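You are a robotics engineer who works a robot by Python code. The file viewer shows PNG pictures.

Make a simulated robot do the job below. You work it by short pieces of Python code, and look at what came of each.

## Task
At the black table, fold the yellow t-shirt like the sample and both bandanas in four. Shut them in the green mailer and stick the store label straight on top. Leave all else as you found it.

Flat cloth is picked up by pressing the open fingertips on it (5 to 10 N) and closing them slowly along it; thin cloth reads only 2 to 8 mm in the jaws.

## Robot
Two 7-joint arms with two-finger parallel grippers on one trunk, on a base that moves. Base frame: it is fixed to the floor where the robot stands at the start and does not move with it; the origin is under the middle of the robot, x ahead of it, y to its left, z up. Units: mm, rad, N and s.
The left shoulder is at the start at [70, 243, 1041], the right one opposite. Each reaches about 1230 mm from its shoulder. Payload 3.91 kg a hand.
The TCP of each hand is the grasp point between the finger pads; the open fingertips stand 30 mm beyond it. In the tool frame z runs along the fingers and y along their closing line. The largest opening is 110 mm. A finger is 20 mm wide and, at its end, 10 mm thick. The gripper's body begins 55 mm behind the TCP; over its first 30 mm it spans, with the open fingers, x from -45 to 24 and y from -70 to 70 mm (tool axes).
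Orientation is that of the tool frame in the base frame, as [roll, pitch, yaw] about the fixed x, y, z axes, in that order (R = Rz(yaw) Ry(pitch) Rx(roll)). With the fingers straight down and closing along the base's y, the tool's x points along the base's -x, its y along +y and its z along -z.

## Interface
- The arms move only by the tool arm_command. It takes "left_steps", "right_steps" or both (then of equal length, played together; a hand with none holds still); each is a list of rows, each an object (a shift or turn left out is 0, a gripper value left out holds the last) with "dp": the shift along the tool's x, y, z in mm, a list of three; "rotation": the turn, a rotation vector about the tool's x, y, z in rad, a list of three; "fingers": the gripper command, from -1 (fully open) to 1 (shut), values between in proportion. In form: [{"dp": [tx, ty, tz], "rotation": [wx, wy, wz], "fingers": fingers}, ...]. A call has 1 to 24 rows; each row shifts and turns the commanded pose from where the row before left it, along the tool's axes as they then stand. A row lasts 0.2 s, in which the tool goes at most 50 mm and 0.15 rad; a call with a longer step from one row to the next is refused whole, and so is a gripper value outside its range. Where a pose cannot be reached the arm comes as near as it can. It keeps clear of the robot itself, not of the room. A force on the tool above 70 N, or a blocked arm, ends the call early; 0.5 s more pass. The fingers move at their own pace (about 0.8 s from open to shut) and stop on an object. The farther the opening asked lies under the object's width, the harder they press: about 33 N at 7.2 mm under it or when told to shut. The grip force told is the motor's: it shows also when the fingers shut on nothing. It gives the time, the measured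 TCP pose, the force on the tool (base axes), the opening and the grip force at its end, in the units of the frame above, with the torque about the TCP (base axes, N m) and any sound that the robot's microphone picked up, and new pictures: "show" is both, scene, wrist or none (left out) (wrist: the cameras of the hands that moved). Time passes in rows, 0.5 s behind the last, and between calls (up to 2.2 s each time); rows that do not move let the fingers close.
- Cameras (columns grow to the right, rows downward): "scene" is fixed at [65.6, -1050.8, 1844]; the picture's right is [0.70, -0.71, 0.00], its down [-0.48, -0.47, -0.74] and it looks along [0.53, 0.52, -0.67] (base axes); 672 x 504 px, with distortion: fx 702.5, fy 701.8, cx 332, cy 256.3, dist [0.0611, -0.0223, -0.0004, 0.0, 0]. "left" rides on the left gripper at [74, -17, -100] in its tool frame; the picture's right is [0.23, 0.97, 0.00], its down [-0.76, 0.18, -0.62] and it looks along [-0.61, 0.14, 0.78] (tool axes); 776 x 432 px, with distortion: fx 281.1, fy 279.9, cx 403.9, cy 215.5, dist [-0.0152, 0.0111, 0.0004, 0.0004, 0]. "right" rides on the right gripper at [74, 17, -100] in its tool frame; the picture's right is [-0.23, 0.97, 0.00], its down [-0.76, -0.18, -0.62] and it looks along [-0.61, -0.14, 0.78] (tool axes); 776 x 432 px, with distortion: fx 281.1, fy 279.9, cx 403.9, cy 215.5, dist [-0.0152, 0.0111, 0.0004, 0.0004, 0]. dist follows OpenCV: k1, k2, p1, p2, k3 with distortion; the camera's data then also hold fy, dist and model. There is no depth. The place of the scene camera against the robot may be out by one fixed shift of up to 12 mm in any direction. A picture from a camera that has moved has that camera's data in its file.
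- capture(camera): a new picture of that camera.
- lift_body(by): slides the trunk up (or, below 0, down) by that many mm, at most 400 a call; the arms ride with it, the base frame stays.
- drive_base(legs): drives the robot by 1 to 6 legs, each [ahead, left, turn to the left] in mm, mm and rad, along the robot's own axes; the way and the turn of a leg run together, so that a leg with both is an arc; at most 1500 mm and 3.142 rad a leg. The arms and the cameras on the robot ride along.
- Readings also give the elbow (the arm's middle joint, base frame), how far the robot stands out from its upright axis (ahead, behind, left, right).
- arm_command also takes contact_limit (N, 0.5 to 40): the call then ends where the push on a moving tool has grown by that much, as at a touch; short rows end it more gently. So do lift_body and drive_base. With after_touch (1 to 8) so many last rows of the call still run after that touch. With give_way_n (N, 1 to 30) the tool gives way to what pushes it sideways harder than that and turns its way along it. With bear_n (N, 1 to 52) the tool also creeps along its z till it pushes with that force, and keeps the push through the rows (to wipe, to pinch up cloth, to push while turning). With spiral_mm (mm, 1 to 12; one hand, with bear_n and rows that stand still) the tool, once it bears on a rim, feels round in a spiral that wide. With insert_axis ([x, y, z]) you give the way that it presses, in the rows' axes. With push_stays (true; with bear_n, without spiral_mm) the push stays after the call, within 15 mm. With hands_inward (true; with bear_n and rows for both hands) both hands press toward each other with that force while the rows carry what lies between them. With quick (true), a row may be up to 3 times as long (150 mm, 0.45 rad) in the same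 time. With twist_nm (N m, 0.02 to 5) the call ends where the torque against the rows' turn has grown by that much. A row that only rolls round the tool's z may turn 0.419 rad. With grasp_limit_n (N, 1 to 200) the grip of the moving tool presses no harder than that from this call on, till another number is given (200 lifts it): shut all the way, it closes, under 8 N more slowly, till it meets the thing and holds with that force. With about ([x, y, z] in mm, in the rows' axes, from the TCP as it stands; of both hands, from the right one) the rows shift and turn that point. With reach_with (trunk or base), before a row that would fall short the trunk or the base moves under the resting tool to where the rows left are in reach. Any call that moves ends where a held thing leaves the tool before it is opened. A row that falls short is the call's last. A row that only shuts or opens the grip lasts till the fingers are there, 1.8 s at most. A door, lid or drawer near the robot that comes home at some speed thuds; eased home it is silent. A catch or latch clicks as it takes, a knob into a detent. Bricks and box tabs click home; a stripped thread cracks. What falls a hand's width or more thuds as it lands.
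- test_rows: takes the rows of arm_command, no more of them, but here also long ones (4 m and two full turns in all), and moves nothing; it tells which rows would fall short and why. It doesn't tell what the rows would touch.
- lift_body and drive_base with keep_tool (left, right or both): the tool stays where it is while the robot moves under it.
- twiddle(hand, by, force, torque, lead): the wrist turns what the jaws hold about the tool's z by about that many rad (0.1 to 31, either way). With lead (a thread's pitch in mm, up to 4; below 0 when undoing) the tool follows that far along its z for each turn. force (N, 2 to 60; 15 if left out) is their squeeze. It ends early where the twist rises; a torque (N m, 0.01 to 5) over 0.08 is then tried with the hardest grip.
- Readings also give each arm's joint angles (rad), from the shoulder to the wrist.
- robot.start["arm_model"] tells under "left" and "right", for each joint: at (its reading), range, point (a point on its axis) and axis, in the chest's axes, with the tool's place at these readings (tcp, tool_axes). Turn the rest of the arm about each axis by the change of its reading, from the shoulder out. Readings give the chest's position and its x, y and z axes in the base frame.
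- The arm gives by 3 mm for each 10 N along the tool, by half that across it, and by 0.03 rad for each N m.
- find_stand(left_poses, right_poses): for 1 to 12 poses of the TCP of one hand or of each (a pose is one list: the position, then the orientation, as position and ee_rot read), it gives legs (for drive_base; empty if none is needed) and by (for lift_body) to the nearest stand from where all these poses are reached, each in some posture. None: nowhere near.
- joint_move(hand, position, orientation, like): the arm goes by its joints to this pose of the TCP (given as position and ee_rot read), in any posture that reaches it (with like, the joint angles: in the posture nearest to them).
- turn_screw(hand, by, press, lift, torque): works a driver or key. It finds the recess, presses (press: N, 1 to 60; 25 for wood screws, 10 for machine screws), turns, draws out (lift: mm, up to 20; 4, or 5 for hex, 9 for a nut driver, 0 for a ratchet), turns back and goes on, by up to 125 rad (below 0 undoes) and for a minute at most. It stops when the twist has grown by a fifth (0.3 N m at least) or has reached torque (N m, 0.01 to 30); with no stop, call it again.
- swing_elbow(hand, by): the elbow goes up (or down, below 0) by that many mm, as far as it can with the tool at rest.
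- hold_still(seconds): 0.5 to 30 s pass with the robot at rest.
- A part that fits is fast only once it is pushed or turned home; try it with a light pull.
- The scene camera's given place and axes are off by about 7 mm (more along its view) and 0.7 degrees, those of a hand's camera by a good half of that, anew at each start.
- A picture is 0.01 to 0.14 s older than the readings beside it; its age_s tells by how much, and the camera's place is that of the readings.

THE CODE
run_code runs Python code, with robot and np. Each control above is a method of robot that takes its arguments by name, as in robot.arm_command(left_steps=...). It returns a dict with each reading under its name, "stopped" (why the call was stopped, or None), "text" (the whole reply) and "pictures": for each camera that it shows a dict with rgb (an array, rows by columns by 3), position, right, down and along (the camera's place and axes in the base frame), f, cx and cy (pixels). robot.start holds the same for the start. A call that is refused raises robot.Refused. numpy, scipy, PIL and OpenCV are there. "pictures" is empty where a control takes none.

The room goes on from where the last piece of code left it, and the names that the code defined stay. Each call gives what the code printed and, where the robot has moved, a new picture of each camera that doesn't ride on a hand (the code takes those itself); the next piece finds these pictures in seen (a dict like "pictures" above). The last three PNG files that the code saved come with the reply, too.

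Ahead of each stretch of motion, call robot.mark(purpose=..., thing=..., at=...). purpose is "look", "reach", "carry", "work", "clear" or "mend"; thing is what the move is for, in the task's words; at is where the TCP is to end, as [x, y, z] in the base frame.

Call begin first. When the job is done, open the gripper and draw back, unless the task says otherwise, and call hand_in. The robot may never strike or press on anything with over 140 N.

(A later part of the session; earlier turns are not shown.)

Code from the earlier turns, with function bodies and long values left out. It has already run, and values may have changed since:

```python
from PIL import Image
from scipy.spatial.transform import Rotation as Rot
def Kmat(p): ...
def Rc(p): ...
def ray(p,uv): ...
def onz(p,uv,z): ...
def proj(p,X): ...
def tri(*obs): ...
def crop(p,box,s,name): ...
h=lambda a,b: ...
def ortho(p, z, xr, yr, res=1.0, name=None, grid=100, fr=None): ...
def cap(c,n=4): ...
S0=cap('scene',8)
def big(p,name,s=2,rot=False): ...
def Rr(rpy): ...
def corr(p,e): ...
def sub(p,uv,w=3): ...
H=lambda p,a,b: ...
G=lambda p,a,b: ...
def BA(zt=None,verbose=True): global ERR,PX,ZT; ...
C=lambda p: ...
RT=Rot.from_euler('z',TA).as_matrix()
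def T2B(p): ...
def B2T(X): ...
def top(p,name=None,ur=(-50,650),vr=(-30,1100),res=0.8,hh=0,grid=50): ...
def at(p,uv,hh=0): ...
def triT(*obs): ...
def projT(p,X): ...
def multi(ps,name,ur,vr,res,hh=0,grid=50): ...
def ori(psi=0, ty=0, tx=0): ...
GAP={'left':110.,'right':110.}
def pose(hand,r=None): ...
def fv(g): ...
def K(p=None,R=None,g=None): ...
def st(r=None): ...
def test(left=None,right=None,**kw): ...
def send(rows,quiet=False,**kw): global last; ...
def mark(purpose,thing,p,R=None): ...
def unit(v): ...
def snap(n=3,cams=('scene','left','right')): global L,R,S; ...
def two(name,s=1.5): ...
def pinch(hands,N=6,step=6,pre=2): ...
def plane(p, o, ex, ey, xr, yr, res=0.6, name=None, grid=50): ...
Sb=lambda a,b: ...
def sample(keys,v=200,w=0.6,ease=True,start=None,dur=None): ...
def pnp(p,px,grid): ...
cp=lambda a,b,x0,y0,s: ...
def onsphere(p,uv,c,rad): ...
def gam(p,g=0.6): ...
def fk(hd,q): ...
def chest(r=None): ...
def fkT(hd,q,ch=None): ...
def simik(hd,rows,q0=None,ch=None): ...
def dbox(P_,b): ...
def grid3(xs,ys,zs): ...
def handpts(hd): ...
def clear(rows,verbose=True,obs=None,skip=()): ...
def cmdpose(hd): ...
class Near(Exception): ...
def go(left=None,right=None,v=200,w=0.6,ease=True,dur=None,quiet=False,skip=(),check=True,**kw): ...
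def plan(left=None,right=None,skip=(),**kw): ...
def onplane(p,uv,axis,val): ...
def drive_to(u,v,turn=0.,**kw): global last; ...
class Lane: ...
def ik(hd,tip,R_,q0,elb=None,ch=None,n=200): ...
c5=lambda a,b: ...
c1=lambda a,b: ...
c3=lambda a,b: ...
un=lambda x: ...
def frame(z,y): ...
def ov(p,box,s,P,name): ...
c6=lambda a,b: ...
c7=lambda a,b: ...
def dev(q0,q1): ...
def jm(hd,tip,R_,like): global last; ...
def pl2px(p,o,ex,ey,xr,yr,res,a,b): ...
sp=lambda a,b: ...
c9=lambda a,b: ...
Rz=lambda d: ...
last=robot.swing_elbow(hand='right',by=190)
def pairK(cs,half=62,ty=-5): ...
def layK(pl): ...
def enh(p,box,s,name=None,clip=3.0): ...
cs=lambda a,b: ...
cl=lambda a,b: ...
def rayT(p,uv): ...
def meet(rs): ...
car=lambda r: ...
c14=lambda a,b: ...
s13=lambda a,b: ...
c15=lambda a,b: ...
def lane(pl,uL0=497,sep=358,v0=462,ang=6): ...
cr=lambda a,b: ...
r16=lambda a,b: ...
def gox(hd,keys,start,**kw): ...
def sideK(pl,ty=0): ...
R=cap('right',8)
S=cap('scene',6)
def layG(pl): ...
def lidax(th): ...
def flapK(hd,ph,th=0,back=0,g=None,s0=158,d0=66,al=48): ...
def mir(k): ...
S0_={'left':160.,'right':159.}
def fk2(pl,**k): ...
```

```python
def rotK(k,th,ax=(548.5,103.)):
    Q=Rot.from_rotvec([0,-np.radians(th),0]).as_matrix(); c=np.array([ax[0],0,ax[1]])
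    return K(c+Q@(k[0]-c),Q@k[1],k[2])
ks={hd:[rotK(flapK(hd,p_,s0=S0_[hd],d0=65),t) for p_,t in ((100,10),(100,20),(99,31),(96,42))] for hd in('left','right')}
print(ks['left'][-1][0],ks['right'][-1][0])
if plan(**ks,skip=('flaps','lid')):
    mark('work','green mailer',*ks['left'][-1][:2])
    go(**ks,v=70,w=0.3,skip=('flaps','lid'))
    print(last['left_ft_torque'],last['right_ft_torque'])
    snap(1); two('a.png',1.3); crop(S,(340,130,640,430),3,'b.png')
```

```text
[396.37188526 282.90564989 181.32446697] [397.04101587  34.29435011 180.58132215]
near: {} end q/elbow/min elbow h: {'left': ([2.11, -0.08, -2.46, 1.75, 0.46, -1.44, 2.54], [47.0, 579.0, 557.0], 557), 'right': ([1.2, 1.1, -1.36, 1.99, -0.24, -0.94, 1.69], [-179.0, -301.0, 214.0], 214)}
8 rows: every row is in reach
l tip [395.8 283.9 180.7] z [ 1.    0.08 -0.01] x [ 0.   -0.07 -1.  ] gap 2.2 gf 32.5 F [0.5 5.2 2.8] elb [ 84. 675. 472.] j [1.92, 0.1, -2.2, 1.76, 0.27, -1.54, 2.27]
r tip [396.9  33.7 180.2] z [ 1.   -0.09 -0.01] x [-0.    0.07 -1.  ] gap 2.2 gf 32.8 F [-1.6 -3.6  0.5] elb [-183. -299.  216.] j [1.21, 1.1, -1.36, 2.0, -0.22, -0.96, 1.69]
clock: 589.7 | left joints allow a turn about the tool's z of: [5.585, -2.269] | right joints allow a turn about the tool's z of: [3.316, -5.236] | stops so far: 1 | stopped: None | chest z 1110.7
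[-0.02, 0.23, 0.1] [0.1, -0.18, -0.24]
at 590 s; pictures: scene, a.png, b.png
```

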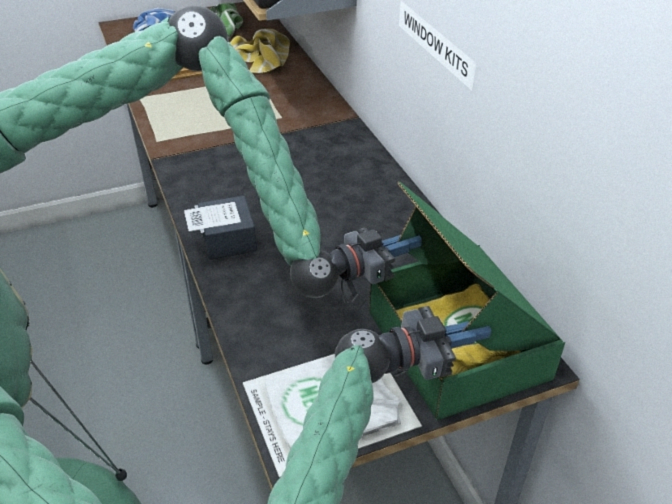

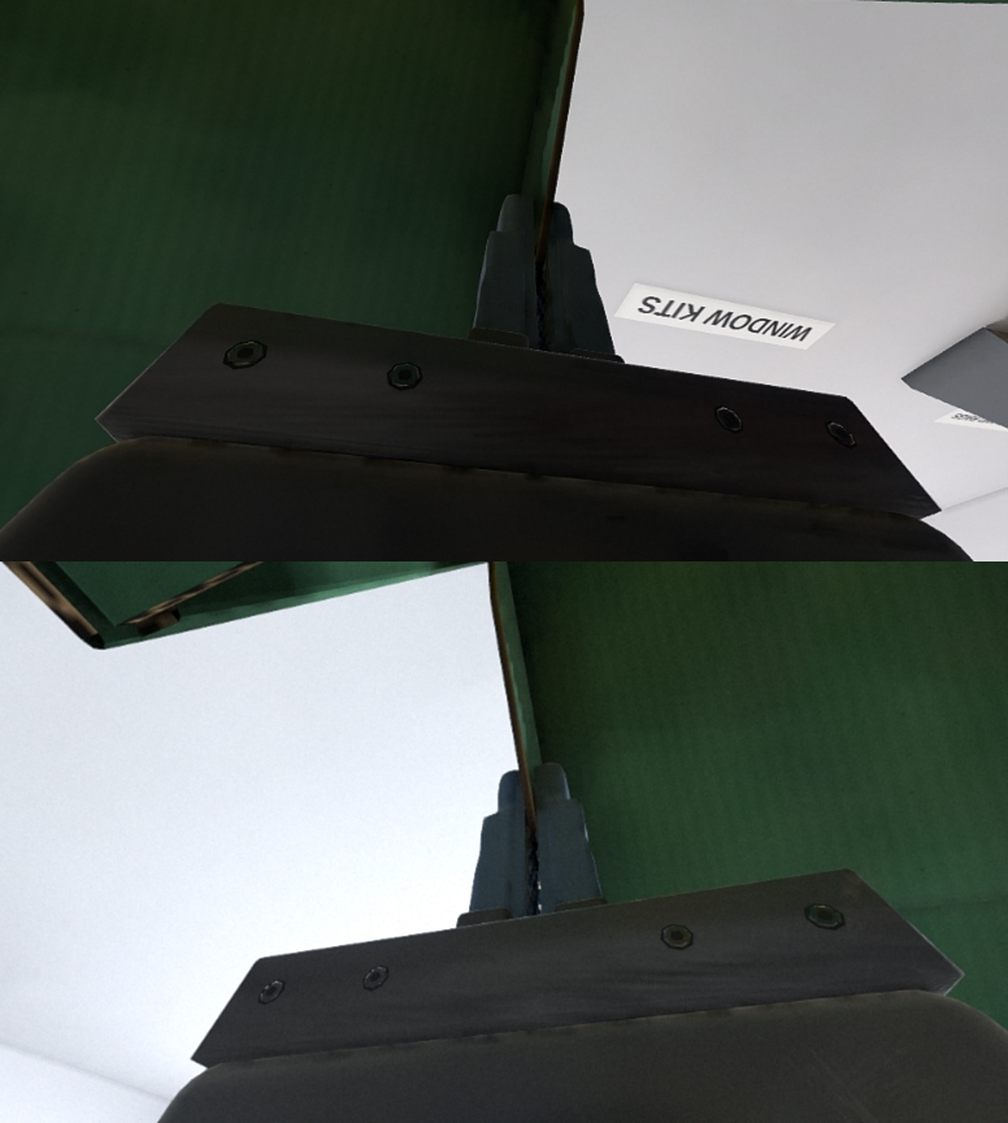

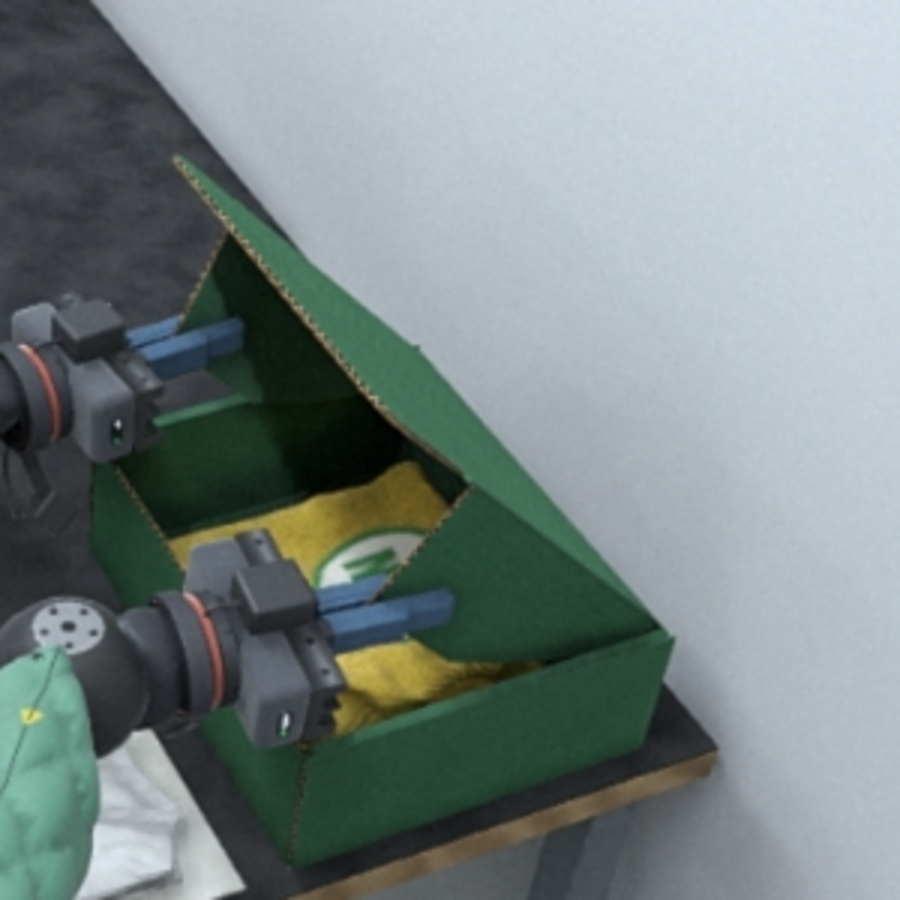

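```python
snap(6)
def lidpts(th,be,hu=548.5,Ln=238,Lf=81):
    a,b=lidax(th); c=np.array([hu,0,103.])+Ln*a; f=a*np.cos(np.radians(be))+b*np.sin(np.radians(be))
    V=lambda v:np.array([0,v,0.])
    return {'hR':np.array([hu,27,103.]),'hL':np.array([hu,290,103.]),'cR':c+V(27),'cL':c+V(290),'tR':c+Lf*f+V(52),'tL':c+Lf*f+V(265),'fR':np.array([hu-243,16,104.]),'fL':np.array([hu-243,302,104.])}
ov(S,(340,160,600,420),4,lidpts(42,0),'a.png')
enh(S,(360,200,480,310),8,'b.png',3)
```

```text
at 590 s; pictures: a.png, b.png
```

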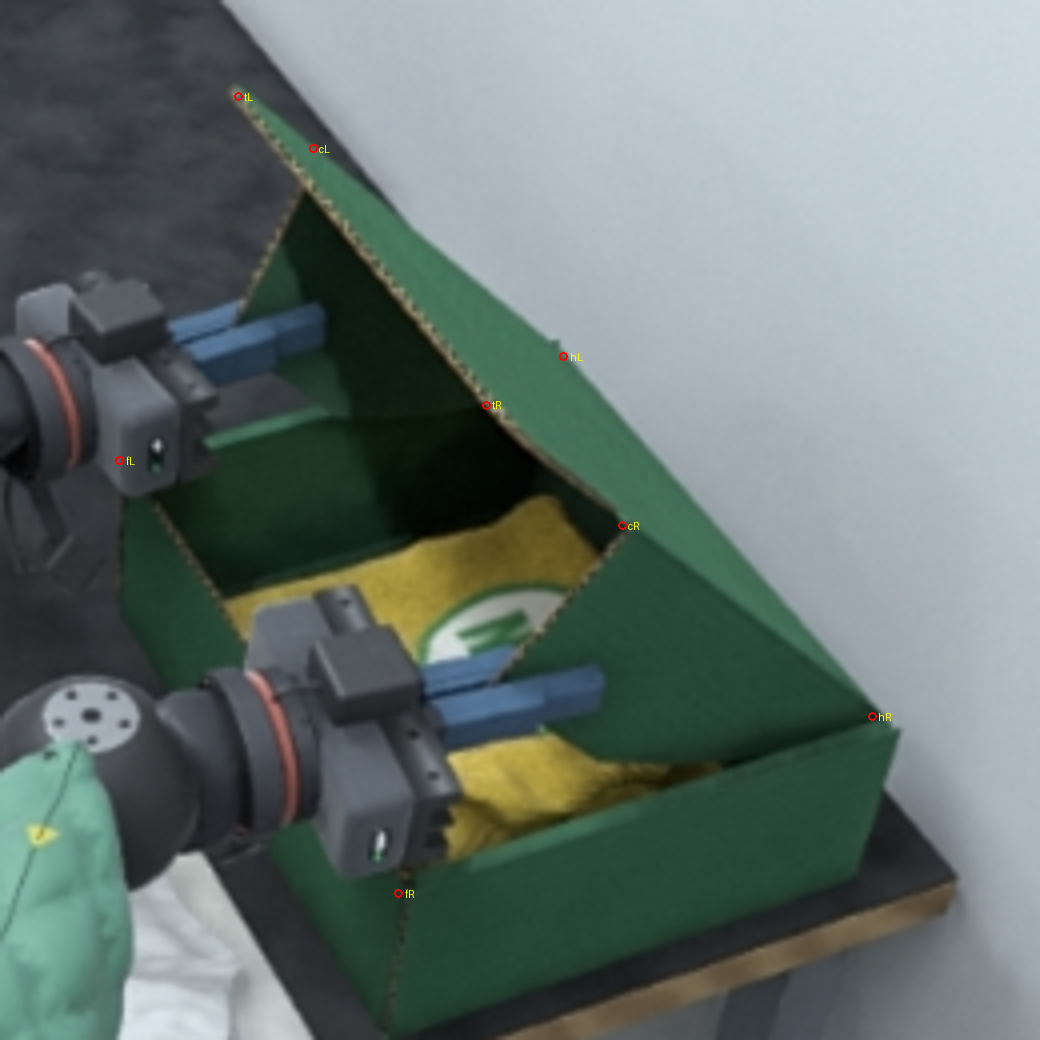

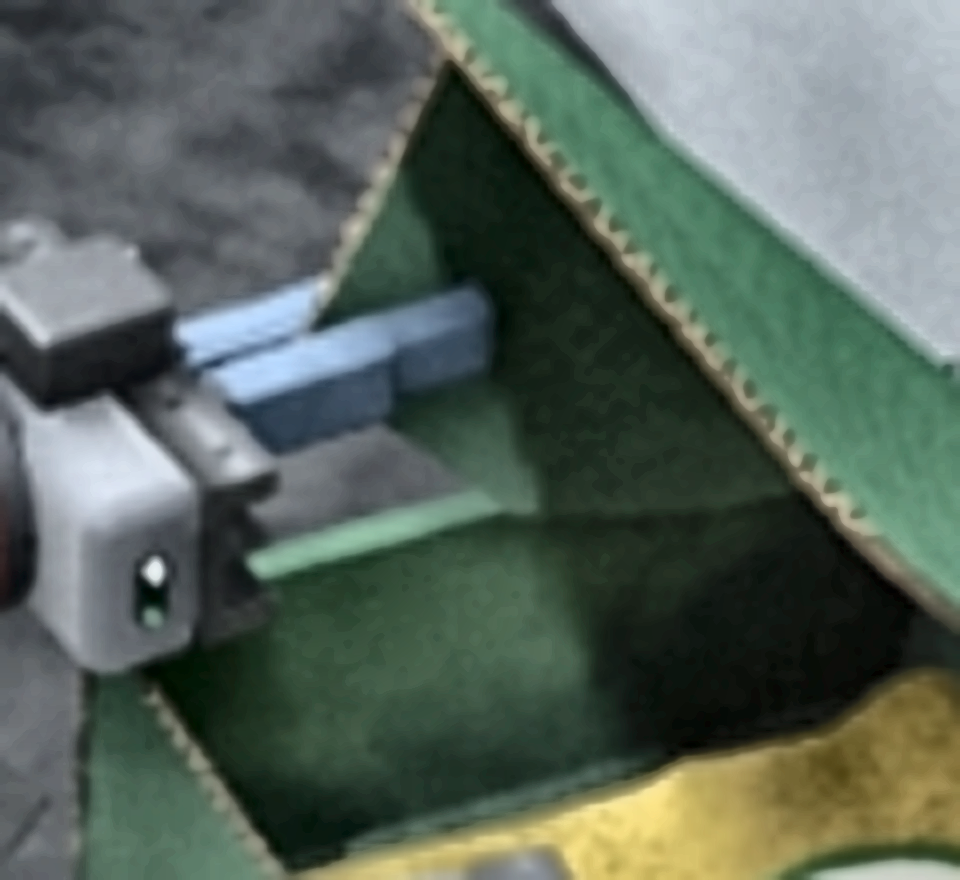

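```python
def segd(P,A,B):
    d=B-A; t=np.clip((P-A)@d/(d@d),0,1); return np.linalg.norm(P-A-t[:,None]*d,axis=1)
def lidclear(hd,rows,th,be,hu=548.5,show=True):
    q=lidpts(th,be,hu); H_=q['hR'][[0,2]]; Cc=q['cR'][[0,2]]; T_=q['tR'][[0,2]]
    p,R_=cmdpose(hd); p=p-30*R_[:,2]; HP=handpts(hd); g=GAP[hd]; out=[]
    for r_ in rows:
        p=p+R_@np.array(r_['dp']); R_=R_@Rot.from_rotvec(r_['rotation']).as_matrix(); g=55*(1-r_['fingers'])
        res=[]
        for P_ in (HP,grid3([-10,10],[-g/2-10,-g/2,g/2,g/2+10],[-50,-30,-10,10,30])):
            W=p+P_@R_.T; dv=np.maximum(0,np.maximum(27-W[:,1],W[:,1]-290))
            d=np.minimum(segd(W[:,[0,2]],H_,Cc),segd(W[:,[0,2]],Cc,T_)); res.append(int(np.hypot(d,dv).min()))
        out.append(tuple(res))
    if show: print(out)
    return out
rel=rotK(flapK('right',91,s0=S0_['right'],d0=65,g=26),42)
kr=[rel,K([338,28,184],rel[1],34),K([272,62,262],ori(22,-60,0),50),K([282,135,362],ori(62,-24,0),66),K([350,178,372],ori(86,-4,0),66),K([384,185,352],ori(90,0,0),66)]
lk=rotK(flapK('left',91,s0=S0_['left'],d0=65),42)
kl=[lk]*6
kw=dict(v=[60,120,190,190,160,110],w=0.65,dur=[0.6,0,0,0,0,0])
rows,_=sample({'left':kl,'right':kr},**kw); lidclear('right',rows['right'],42,0)
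print(plan(kl,kr,skip=('flaps','lid'),**kw))
```

```text
[(86, 53), (89, 53), (91, 53), (95, 56), (114, 75), (133, 94), (134, 103), (128, 104), (120, 100), (110, 92), (98, 81), (85, 68), (77, 53), (76, 39), (78, 28), (80, 24), (84, 25), (89, 27), (95, 25), (103, 25), (108, 31), (113, 43), (114, 32), (104, 19), (96, 13)]
near: {} end q/elbow/min elbow h: {'left': ([1.95, 0.12, -2.24, 1.78, 0.23, -1.48, 2.24], [83.0, 682.0, 483.0], 473), 'right': ([1.89, 0.61, -1.56, 1.36, 1.78, -1.81, -0.8], [3.0, -118.0, 452.0], 215)}
25 rows: every row is in reach
True
at 590 s; pictures: scene
```

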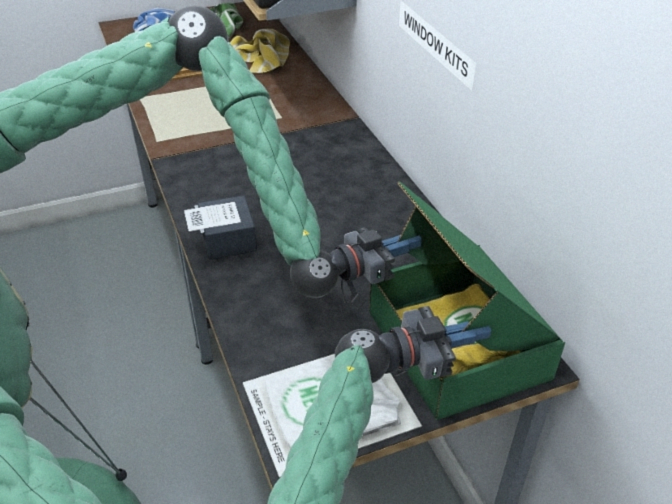

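```python
mark('reach','green mailer',np.array([384,185,352.]),ori(90,0,0))
go(kl,kr,skip=('flaps','lid'),**kw)
print(last['left_ft_torque'],last['right_ft_torque'])
snap(2); two('a.png',1.3); ov(S,(340,160,600,420),4,lidpts(42,0),'b.png')
```

```text
l tip [395.9 287.3 180.1] z [ 1.  0. -0.] x [-0. -0. -1.] gap 2.2 gf 33.3 F [0.1 2.  2.2] elb [ 81. 691. 475.] j [1.93, 0.13, -2.22, 1.79, 0.21, -1.48, 2.21]
r tip [382.1 186.9 351.7] z [-0.01 -0.01 -1.  ] x [ 0.01 -1.    0.  ] gap 65.8 gf 0.0 F [-0.5 -0.4 -0.1] elb [  -5. -118.  460.] j [1.91, 0.62, -1.59, 1.37, 1.8, -1.81, -0.82]
clock: 595.7 | left joints allow a turn about the tool's z of: [5.585, -2.269] | right joints allow a turn about the tool's z of: [3.84, -2.094] | stops so far: 1 | stopped: None | chest z 1109.8
[-0.01, -0.19, -0.07] [0.01, -0.08, 0.0]
at 596 s; pictures: scene, a.png, b.png
```

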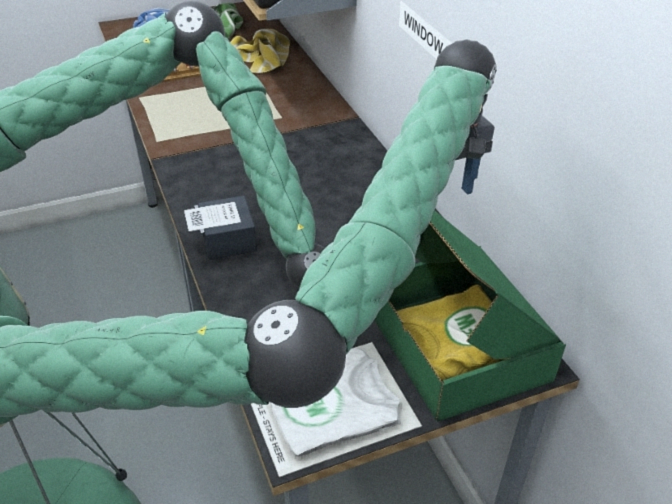

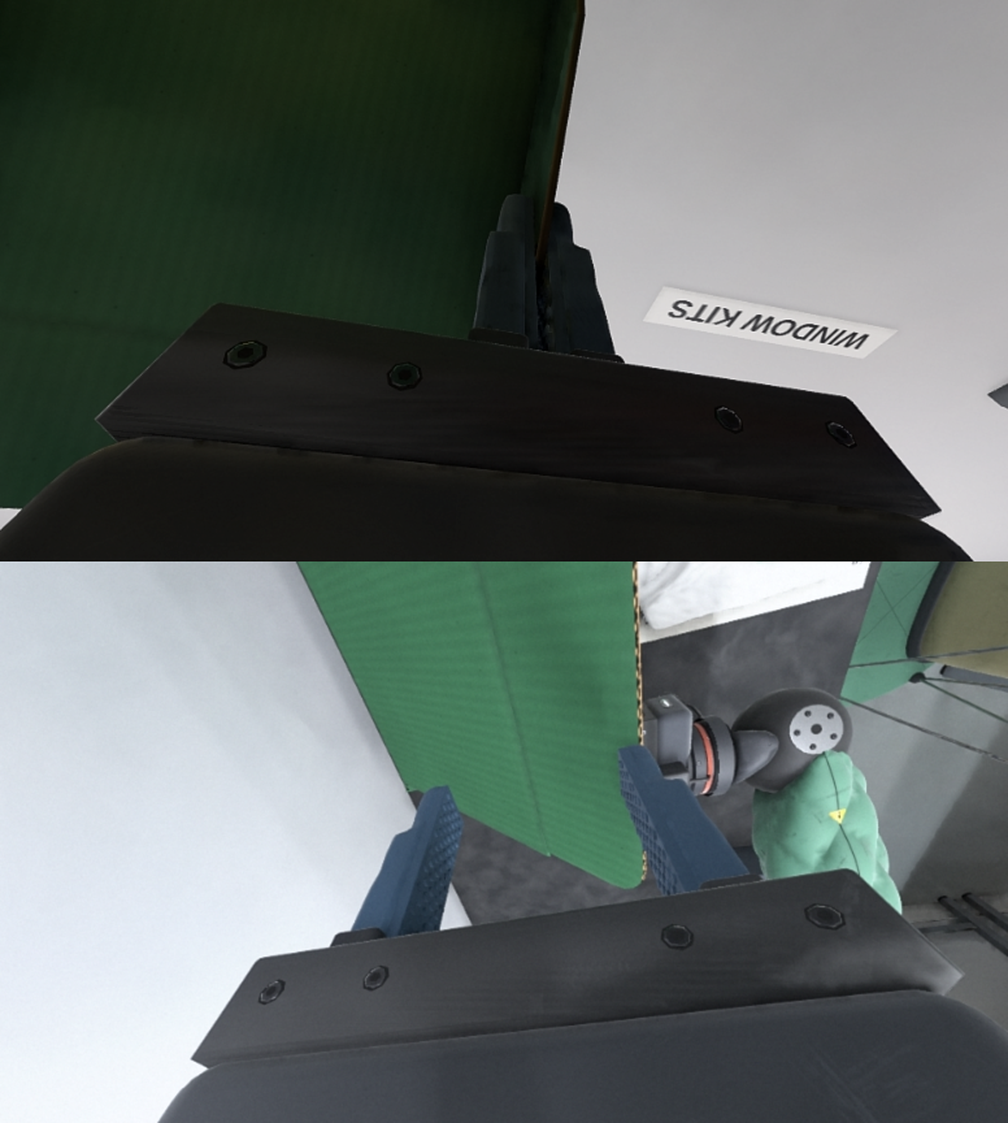

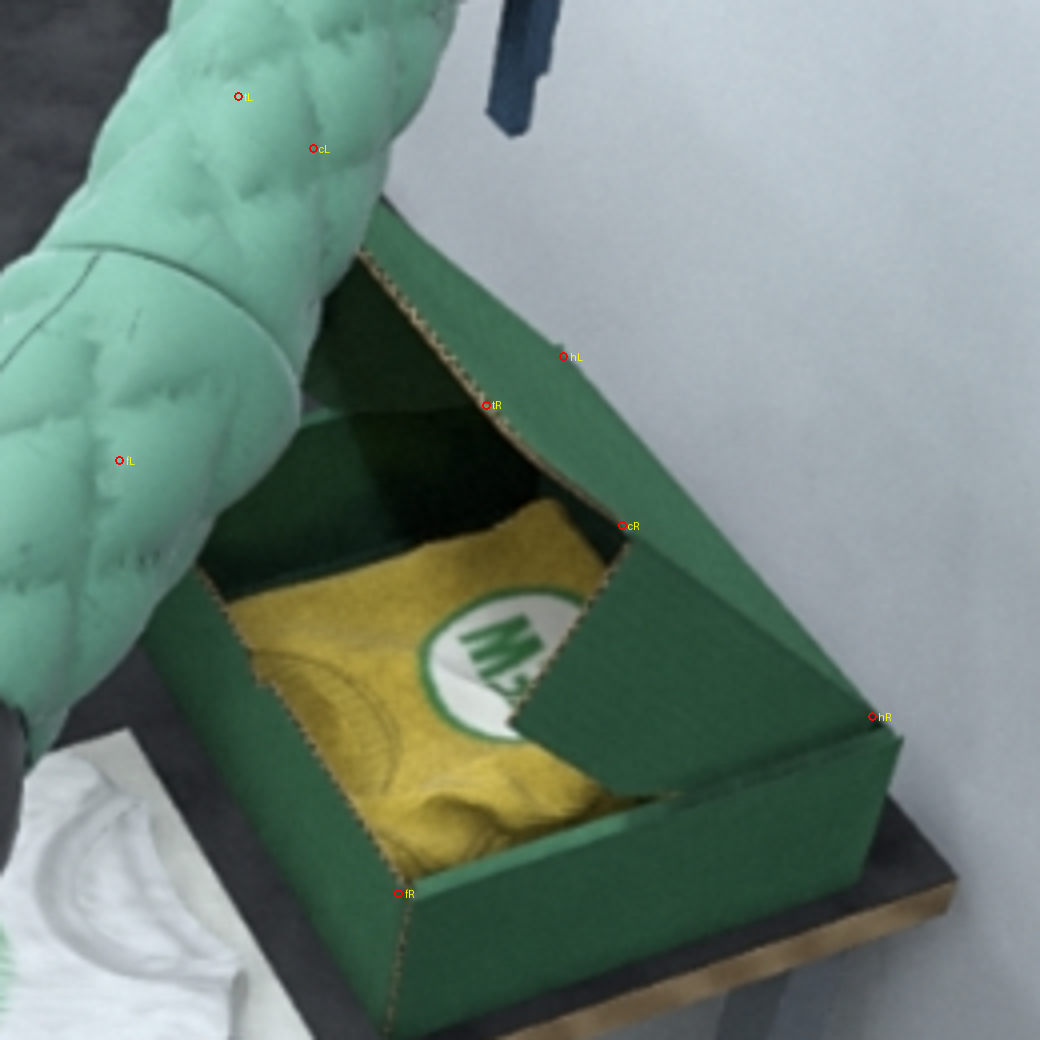

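```python
q=lidpts(42,0); a_,b_=lidax(42)
pts={'c%d'%v:np.array([q['cR'][0],v,q['cR'][2]])-1.5*b_ for v in(100,150,200,250,290)}
pts.update({'t%d'%v:np.array([q['tR'][0],v,q['tR'][2]])-1.5*b_ for v in(130,180,230,265)})
pts['hL']=q['hL']
ov(R,(220,0,560,280),3,pts,'a.png')
```

```text
at 596 s; pictures: a.png
```

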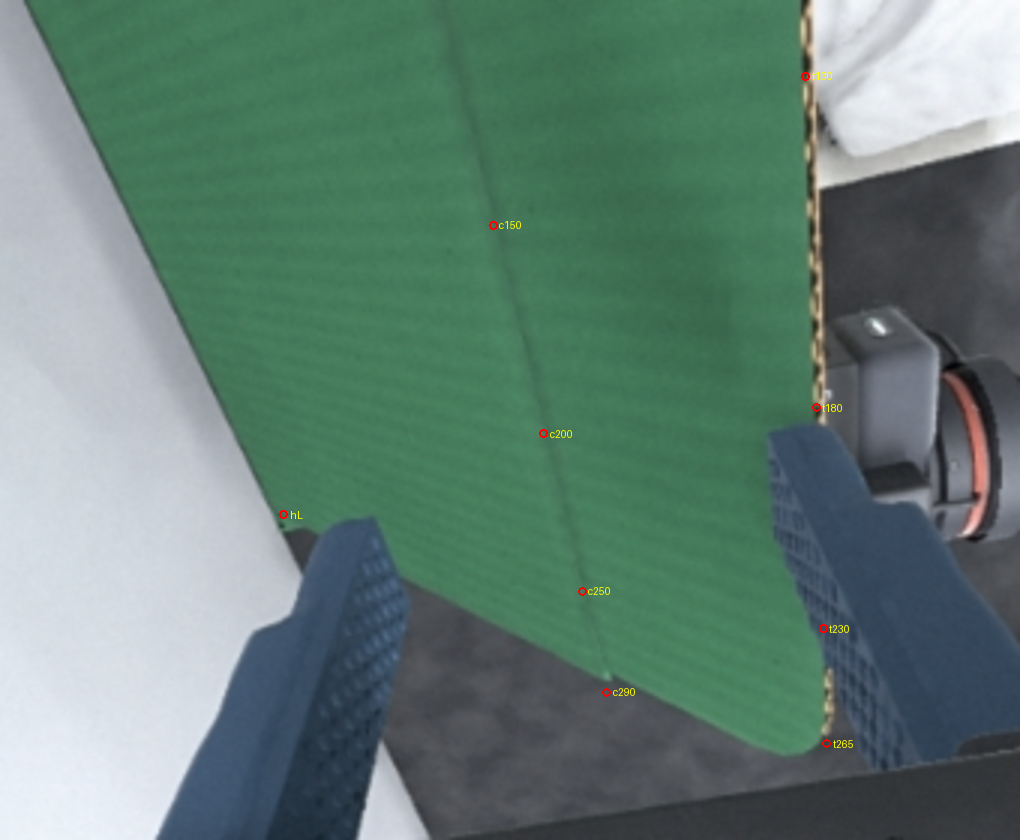

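```python
LID=dict(hu=548.5,L=238.,vv=185.)
def lidgeo(th,be):
    a,b=lidax(th); c=np.array([LID['hu'],LID['vv'],103.])+LID['L']*a; B=np.radians(be)
    f=a*np.cos(B)+b*np.sin(B); nf=a*np.sin(B)-b*np.cos(B)
    return c,a,-b,f,nf
def straddle(th,be,d=52,d2=52):
    c,a,nl,f,nf=lidgeo(th,be); A=c+d*f+1.5*nf; B=c-d2*a+1.5*nl
    D_=B-A; return K((A+B)/2,ori(90,0,np.degrees(np.arctan2(D_[2],D_[0]))),float(np.linalg.norm(D_)))
k=straddle(42,98); print(k[0],k[2],k[1][:,2])
g=k[2]
def nearK(th,be,d,t,g):
    c,a,nl,f,nf=lidgeo(th,be); A=c+d*f+1.5*nf; T_=np.radians(t); y=np.array([np.cos(T_),0,np.sin(T_)])
    return K(A+y*(g/2+(10 if f[2]>0.15 else 5 if f[2]>-0.15 else 0)),ori(90,0,t),g)
kr=[nearK(42,0,68,0,g),nearK(42,25,64,0,g),nearK(42,48,60,0,g),nearK(42,72,55,0,g),straddle(42,98)]
for k in kr: print(k[0].round(1))
if plan(right=kr,skip=('flaps','lid')):
    mark('work','green mailer',*kr[-1][:2])
    go(right=kr,v=55,w=0.3,skip=('flaps','lid'))
    print(last['left_ft_torque'],last['right_ft_torque'])
    snap(2); two('a.png',1.3); ov(S,(340,160,600,420),4,lidpts(42,98),'b.png')
```

```text
[389.91465889 185.         241.61348614] 70.49426775568107 [ 0.01745241 -0.         -0.9998477 ]
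[390.1 185.  331.4]
[376.2 185.  306.3]
[369.5 185.  281.4]
[373.6 185.  258.9]
[389.9 185.  241.6]
near: {} end q/elbow/min elbow h: {'right': ([1.81, 0.66, -1.63, 1.45, 1.72, -1.67, -0.79], [2.0, -137.0, 408.0], 408)}
6 rows: every row is in reach
l tip [397.6 287.7 179.8] z [ 1.    0.01 -0.01] x [-0.01  0.   -1.  ] gap 2.2 gf 33.6 F [4.3 1.5 0.3] elb [ 81. 690. 476.] j [1.93, 0.13, -2.22, 1.78, 0.22, -1.48, 2.2]
r tip [390.5 184.4 243. ] z [ 0.01  0.   -1.  ] x [ 0. -1. -0.] gap 71.5 gf 2.3 F [-4.6 -1.2  2.6] elb [  -3. -137.  410.] j [1.8, 0.66, -1.62, 1.45, 1.73, -1.67, -0.79]
clock: 598.7 | right joints allow a turn about the tool's z of: [3.84, -2.094] | stops so far: 1 | stopped: None | chest z 1110.9
[0.26, -0.11, 0.1] [0.07, 0.23, 0.07]
at 599 s; pictures: scene, a.png, b.png
```

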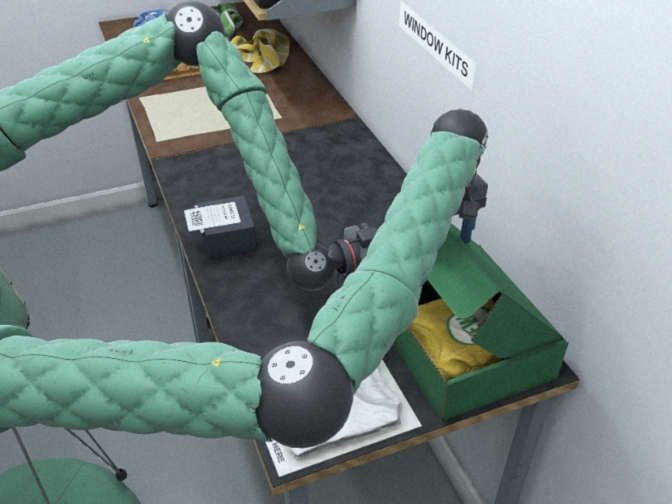

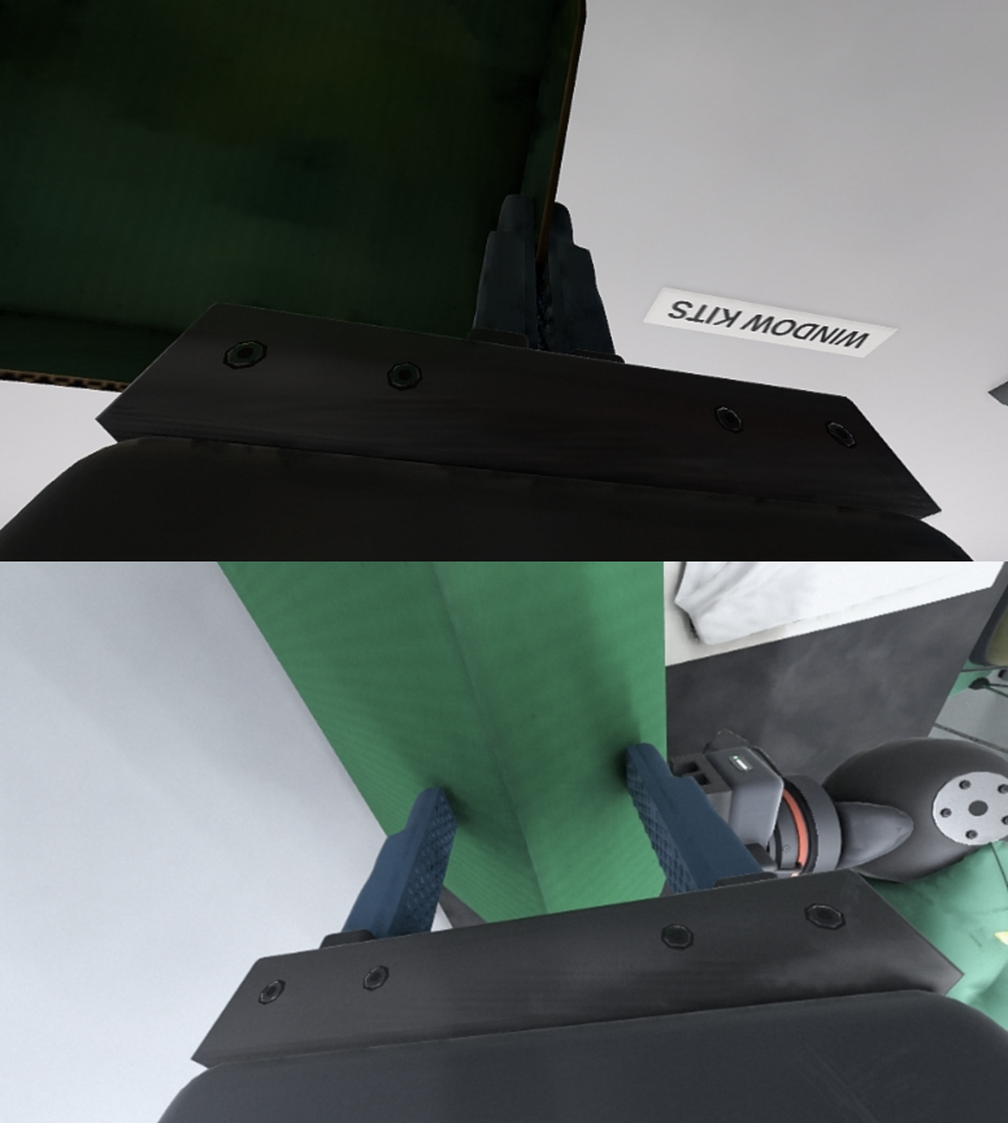

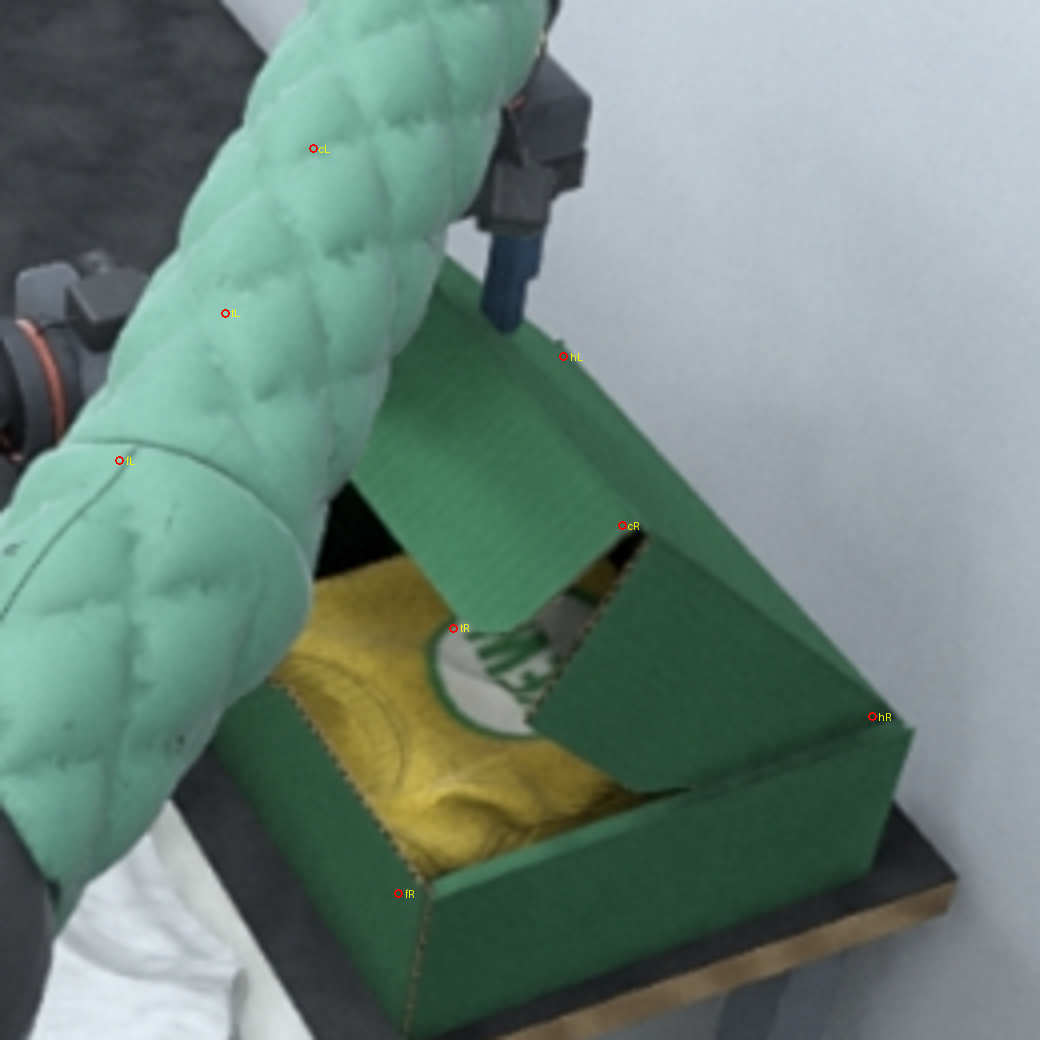

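```python
snap(8)
def pair(p0,p1,box,s,name):
    ims=[np.array(Image.fromarray(p['rgb']).crop(box).resize(((box[2]-box[0])*s,(box[3]-box[1])*s),Image.BICUBIC)) for p in(p0,p1)]
    im=np.vstack(ims).astype(float); im=np.clip((im/255)**0.7*255,0,255).astype(np.uint8)
    Image.fromarray(im).save(name)
pair(S0,S,(420,325,590,430),6,'a.png')
```

```text
at 599 s; pictures: a.png
```

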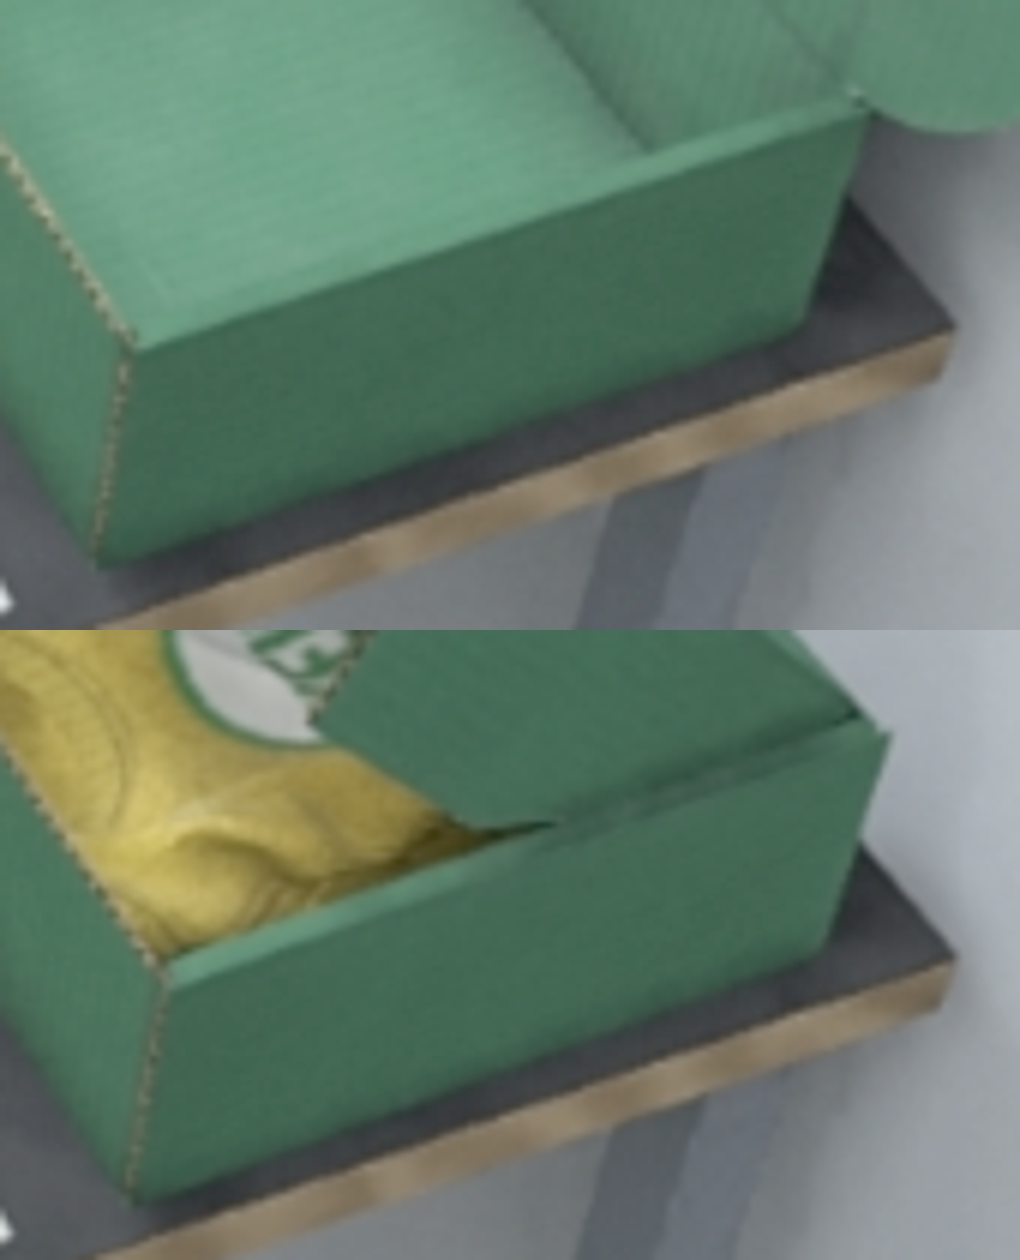

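```python
def px(x,y,x0=420,y0=325,s=6): return (x0+x/s-0.5,y0+y/s-0.5)
for nm,o,n,hh in [('fr top',(135,350),(168,985-630),104),('fr bot',(100,568),(135,1202-630),0),('rr bot',(802,320),(820,947-630),0),('rr top',(870,108),(890,735-630),104)]:
    a=onplane(S0,px(*o),2,hh); b=onplane(S,px(*n),2,hh); print(nm,a,b,(b-a).round(1))
c,a_,nl,f,nf=lidgeo(42,98)
pts={'c%d'%v:np.array([c[0],v,c[2]+2]) for v in(130,160,200,250)}
T_=c+81*f+1.5*nf
pts.update({'t%d'%v:np.array([T_[0],v,T_[2]]) for v in(100,130,180,230)})
ov(R,(220,0,560,280),3,pts,'a.png')
```

```text
fr top [310.   14.4 104. ] [317.8   9.5 104. ] [ 7.8 -4.9  0. ]
fr bot [310.9  15.3   0. ] [319.8  10.3   0. ] [ 8.9 -5.   0. ]
rr bot [557.8  17.3   0. ] [563.7  16.3   0. ] [ 5.9 -1.   0. ]
rr top [553.8  14.4 104. ] [560.   13.2 104. ] [ 6.2 -1.2  0. ]
at 599 s; pictures: a.png
```

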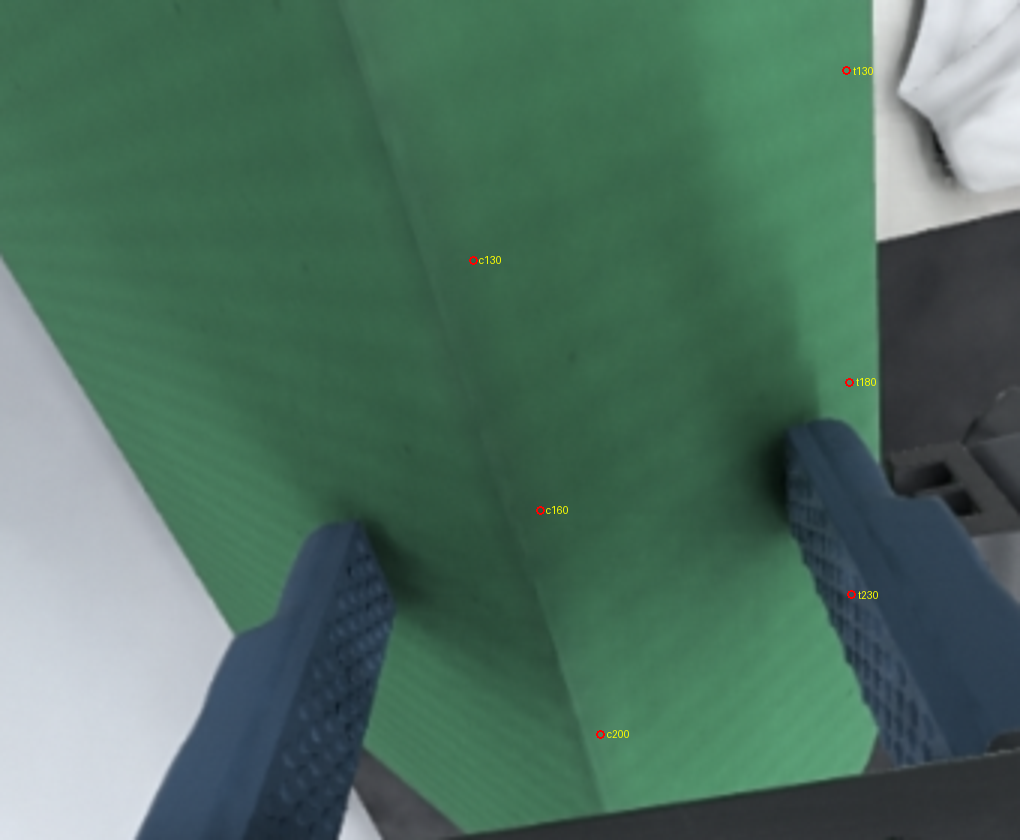

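```python
def ray2(p,uv):
    q=C(p); o=B2T(q['position']); d=RT.T@ray(q,uv); return o,d
def line2d(p,uvs,yaw,v0=185.):
    # ray in the box's (u,h) section through v0, for a picture line that runs along the box's width
    out=[]
    for uv in uvs:
        o,d=ray2(p,uv); Q=Rz(-yaw); o=Q@(o-np.array([0,v0,0]))+0; d=Q@d
        out.append((o[[0,2]],d[[0,2]]/np.linalg.norm(d[[0,2]])))
    o=np.mean([x[0] for x in out],0); d=np.mean([x[1] for x in out],0); return o,d/np.linalg.norm(d)
def x2(l1,l2):
    t=np.linalg.solve(np.c_[l1[1],-l2[1]],l2[0]-l1[0]); return l1[0]+t[0]*l1[1]
rp=lambda x,y:(220+x/3-.5,y/3-.5); sp=lambda x,y:(340+x/4-.5,160+y/4-.5)
for yaw in(1.0,2.0):
    cr=x2(line2d(R,[rp(345,15),rp(600,790)],yaw),line2d(S,[sp(640,528),sp(540,405)],yaw))
    tp=x2(line2d(R,[rp(873,10),rp(880,440)],yaw),line2d(S,[sp(355,483),sp(450,608)],yaw))
    print(yaw,cr.round(1),tp.round(1),np.linalg.norm(cr-tp).round(1),np.degrees(np.arctan2(tp[1]-cr[1],cr[0]-tp[0])).round(1))
print(Rz(1))
```

```text
1.0 [393.1 279.9] [333.2 227.7] 79.4 -41.1
2.0 [393.2 276.5] [332.2 226.5] 78.9 -39.3
[[ 0.9998477  -0.01745241  0.        ]
 [ 0.01745241  0.9998477   0.        ]
 [ 0.          0.          1.        ]]
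at 599 s; pictures: none, as the robot has not moved
```

```python
LID['hu']=554.; OFF=-1.3
def straddle(th,be,d=52,d2=52,vv=None):
    c,a,nl,f,nf=lidgeo(th,be); A=c+d*f+OFF*nf; B=c-d2*a+OFF*nl
    D_=B-A; return K((A+B)/2,ori(90+LID.get('yaw',0),0,np.degrees(np.arctan2(D_[2],D_[0]))),float(np.linalg.norm(D_)))
k=straddle(42.5,88.6); print(k[0],k[2],k[1][:,2])
pl,Rl=cmdpose('left'); pr,Rr=cmdpose('right')
Rt=ori(-96,0,-75); print(Rt.round(2))
def slerp(A,B,f): return A@Rot.from_rotvec(f*Rot.from_matrix(A.T@B).as_rotvec()).as_matrix()
kl=[K(pl,Rl,26),K([335,290,183],Rl,32),K([262,335,198],slerp(Rl,Rt,.3),40),K([190,415,205],slerp(Rl,Rt,.7),40)]
kr=[straddle(43,89),straddle(43.5,89),straddle(51,93),straddle(61,98)]
kw=dict(v=[60,120,130,130],w=0.6,dur=[0.6,0,0,0])
for k in kr: print(k[0].round(1),round(k[2],1))
print(plan(kl,kr,skip=('flaps','lid'),**kw))
# try the label pose
for gam in(5,15):
    print(gam,test(left=[kl[-1],K([-20,642,80],ori(-96,0,-90+gam),40),K([38,637,76],ori(-96,0,-90+gam),40)])['text'][:0])
```

```text
[391.13029143 185.         241.28208917] 72.61616456306794 [-0.0558215   0.         -0.99844076]
[[ 0.1   0.26  0.96]
 [ 0.99 -0.03 -0.1 ]
 [ 0.    0.97 -0.26]]
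[390.1 185.  239.7] 72.4
[388.9 185.  238.3] 72.4
[374.1 185.  214.5] 69.7
[359.6 185.  180.7] 66.3
Traceback (most recent call last):
  File "code57", line 48, in plan
    rows,_=sample(keys,**kw); bad=clear(rows,skip=skip); r=test(left,right,**kw)
           ~~~~~~^^^^^^^^^^^
  File "code29", line 8, in sample
    return _sample(keys,v,w,ease,start or {hd:cmdpose(hd) for hd in keys},dur)
                                              ~~~~~~~^^^^
  File "code57", line 33, in cmdpose
    p,R=pose(hd); F=RT.T@np.array(last[hd+'_force']); fz=-F@R[:,2]
        ~~~~^^^^
  File "code9", line 10, in pose
    R=RT.T@Rr(r[hand+'_ee_rot']); return B2T(r[hand+'_position'])+30*R[:,2],R      # fingertip centre
           ~~^^^^^^^^^^^^^^^^^^^
TypeError: 'numpy.ndarray' object is not callable
at 599 s; pictures: none, as the robot has not moved
```

```python
Rr=lambda e:Rot.from_euler('xyz',e).as_matrix()
print(pose('right')[0],pose('right')[1].round(2))
print(plan(kl,kr,skip=('flaps','lid'),**kw))
for gam in(5,15):
    ks_=[kl[-1],K([-20,642,80],ori(-96,0,-90+gam),40),K([38,637,76],ori(-96,0,-90+gam),40)]
    test(left=ks_)
    rows,_=sample({'left':ks_}); clear(rows,skip=('flaps','lid','label'))
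```

```text
[390.53423501 184.38357263 242.95547161] [[ 0.   -1.    0.01]
 [-1.   -0.    0.  ]
 [-0.   -0.01 -1.  ]]
near: {} end q/elbow/min elbow h: {'left': ([2.4, 0.12, -2.53, 2.39, 0.35, -1.42, 1.54], [-40.0, 693.0, 684.0], 474), 'right': ([1.76, 0.8, -1.66, 1.77, 1.41, -1.39, -0.59], [-41.0, -198.0, 378.0], 378)}
16 rows: every row is in reach
True
22 rows: left hand would fall short: row 13, 14, 15, 16, 17, 18, 19, 20 (row 13: joint 4 at its end (1 is at the shoulder); short by 8.0 mm and 0.0 rad; the last pose is in reach with the trunk moved by 100.0 mm; with reach_with the robot looks for a place from which the rows are in reach)
near: {} end q/elbow/min elbow h: {'left': ([1.46, 1.17, -2.22, 2.51, -0.67, -1.47, 0.3], [-190.0, 1139.0, 259.0], 259)}
22 rows: left hand would fall short: row 13, 14, 15, 16, 17, 18, 19 (row 13: joint 4 at its end (1 is at the shoulder); short by 8.0 mm and 0.0 rad; the last pose is in reach with the trunk moved by 150.0 mm; with reach_with the robot looks for a place from which the rows are in reach)
near: {} end q/elbow/min elbow h: {'left': ([1.52, 1.21, -2.15, 2.51, -0.39, -1.38, 0.22], [-206.0, 1148.0, 275.0], 275)}
at 599 s; pictures: scene
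```

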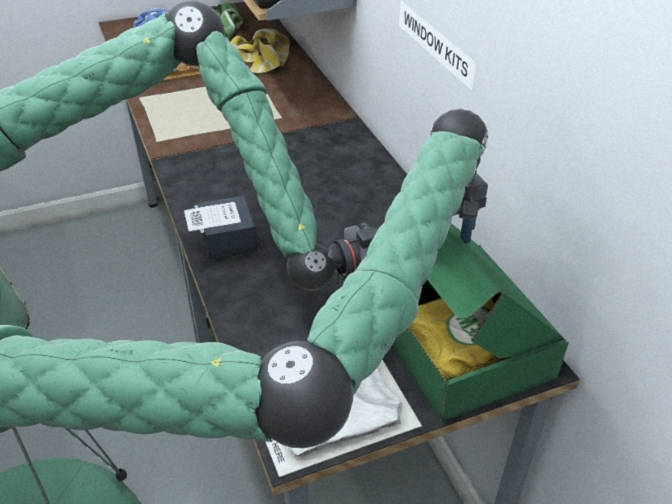

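```python
kl=[K(pl,Rl,26),K([335,290,183],Rl,32),K([280,330,195],slerp(Rl,Rt,.22),40),K([245,400,205],slerp(Rl,Rt,.55),40)]
mark('work','green mailer',*kr[-1][:2])
go(kl,kr,skip=('flaps','lid'),**kw)
print(last['right_ft_torque'])
snap(2); two('a.png',1.3); crop(S,(340,180,600,440),4,'b.png')
```

```text
l tip [244.2 400.2 203.9] z [ 0.99 -0.11 -0.13] x [ 0.    0.76 -0.65] gap 39.8 gf 0.1 F [0.1 1.1 0.2] elb [ 30. 837. 525.] j [2.05, 0.41, -2.23, 2.26, 0.19, -1.51, 1.34]
r tip [359.9 185.7 180.2] z [ 0.35 -0.   -0.94] x [-0. -1. -0.] gap 66.9 gf 0.7 F [-1.7  0.1  1.4] elb [ -46. -198.  379.] j [1.76, 0.8, -1.66, 1.77, 1.4, -1.39, -0.59]
clock: 602.4 | left joints allow a turn about the tool's z of: [4.712, -3.491] | right joints allow a turn about the tool's z of: [3.665, -2.269] | stops so far: 1 | stopped: None | chest z 1111.8
[0.14, 0.03, 0.01]
at 603 s; pictures: scene, a.png, b.png
```

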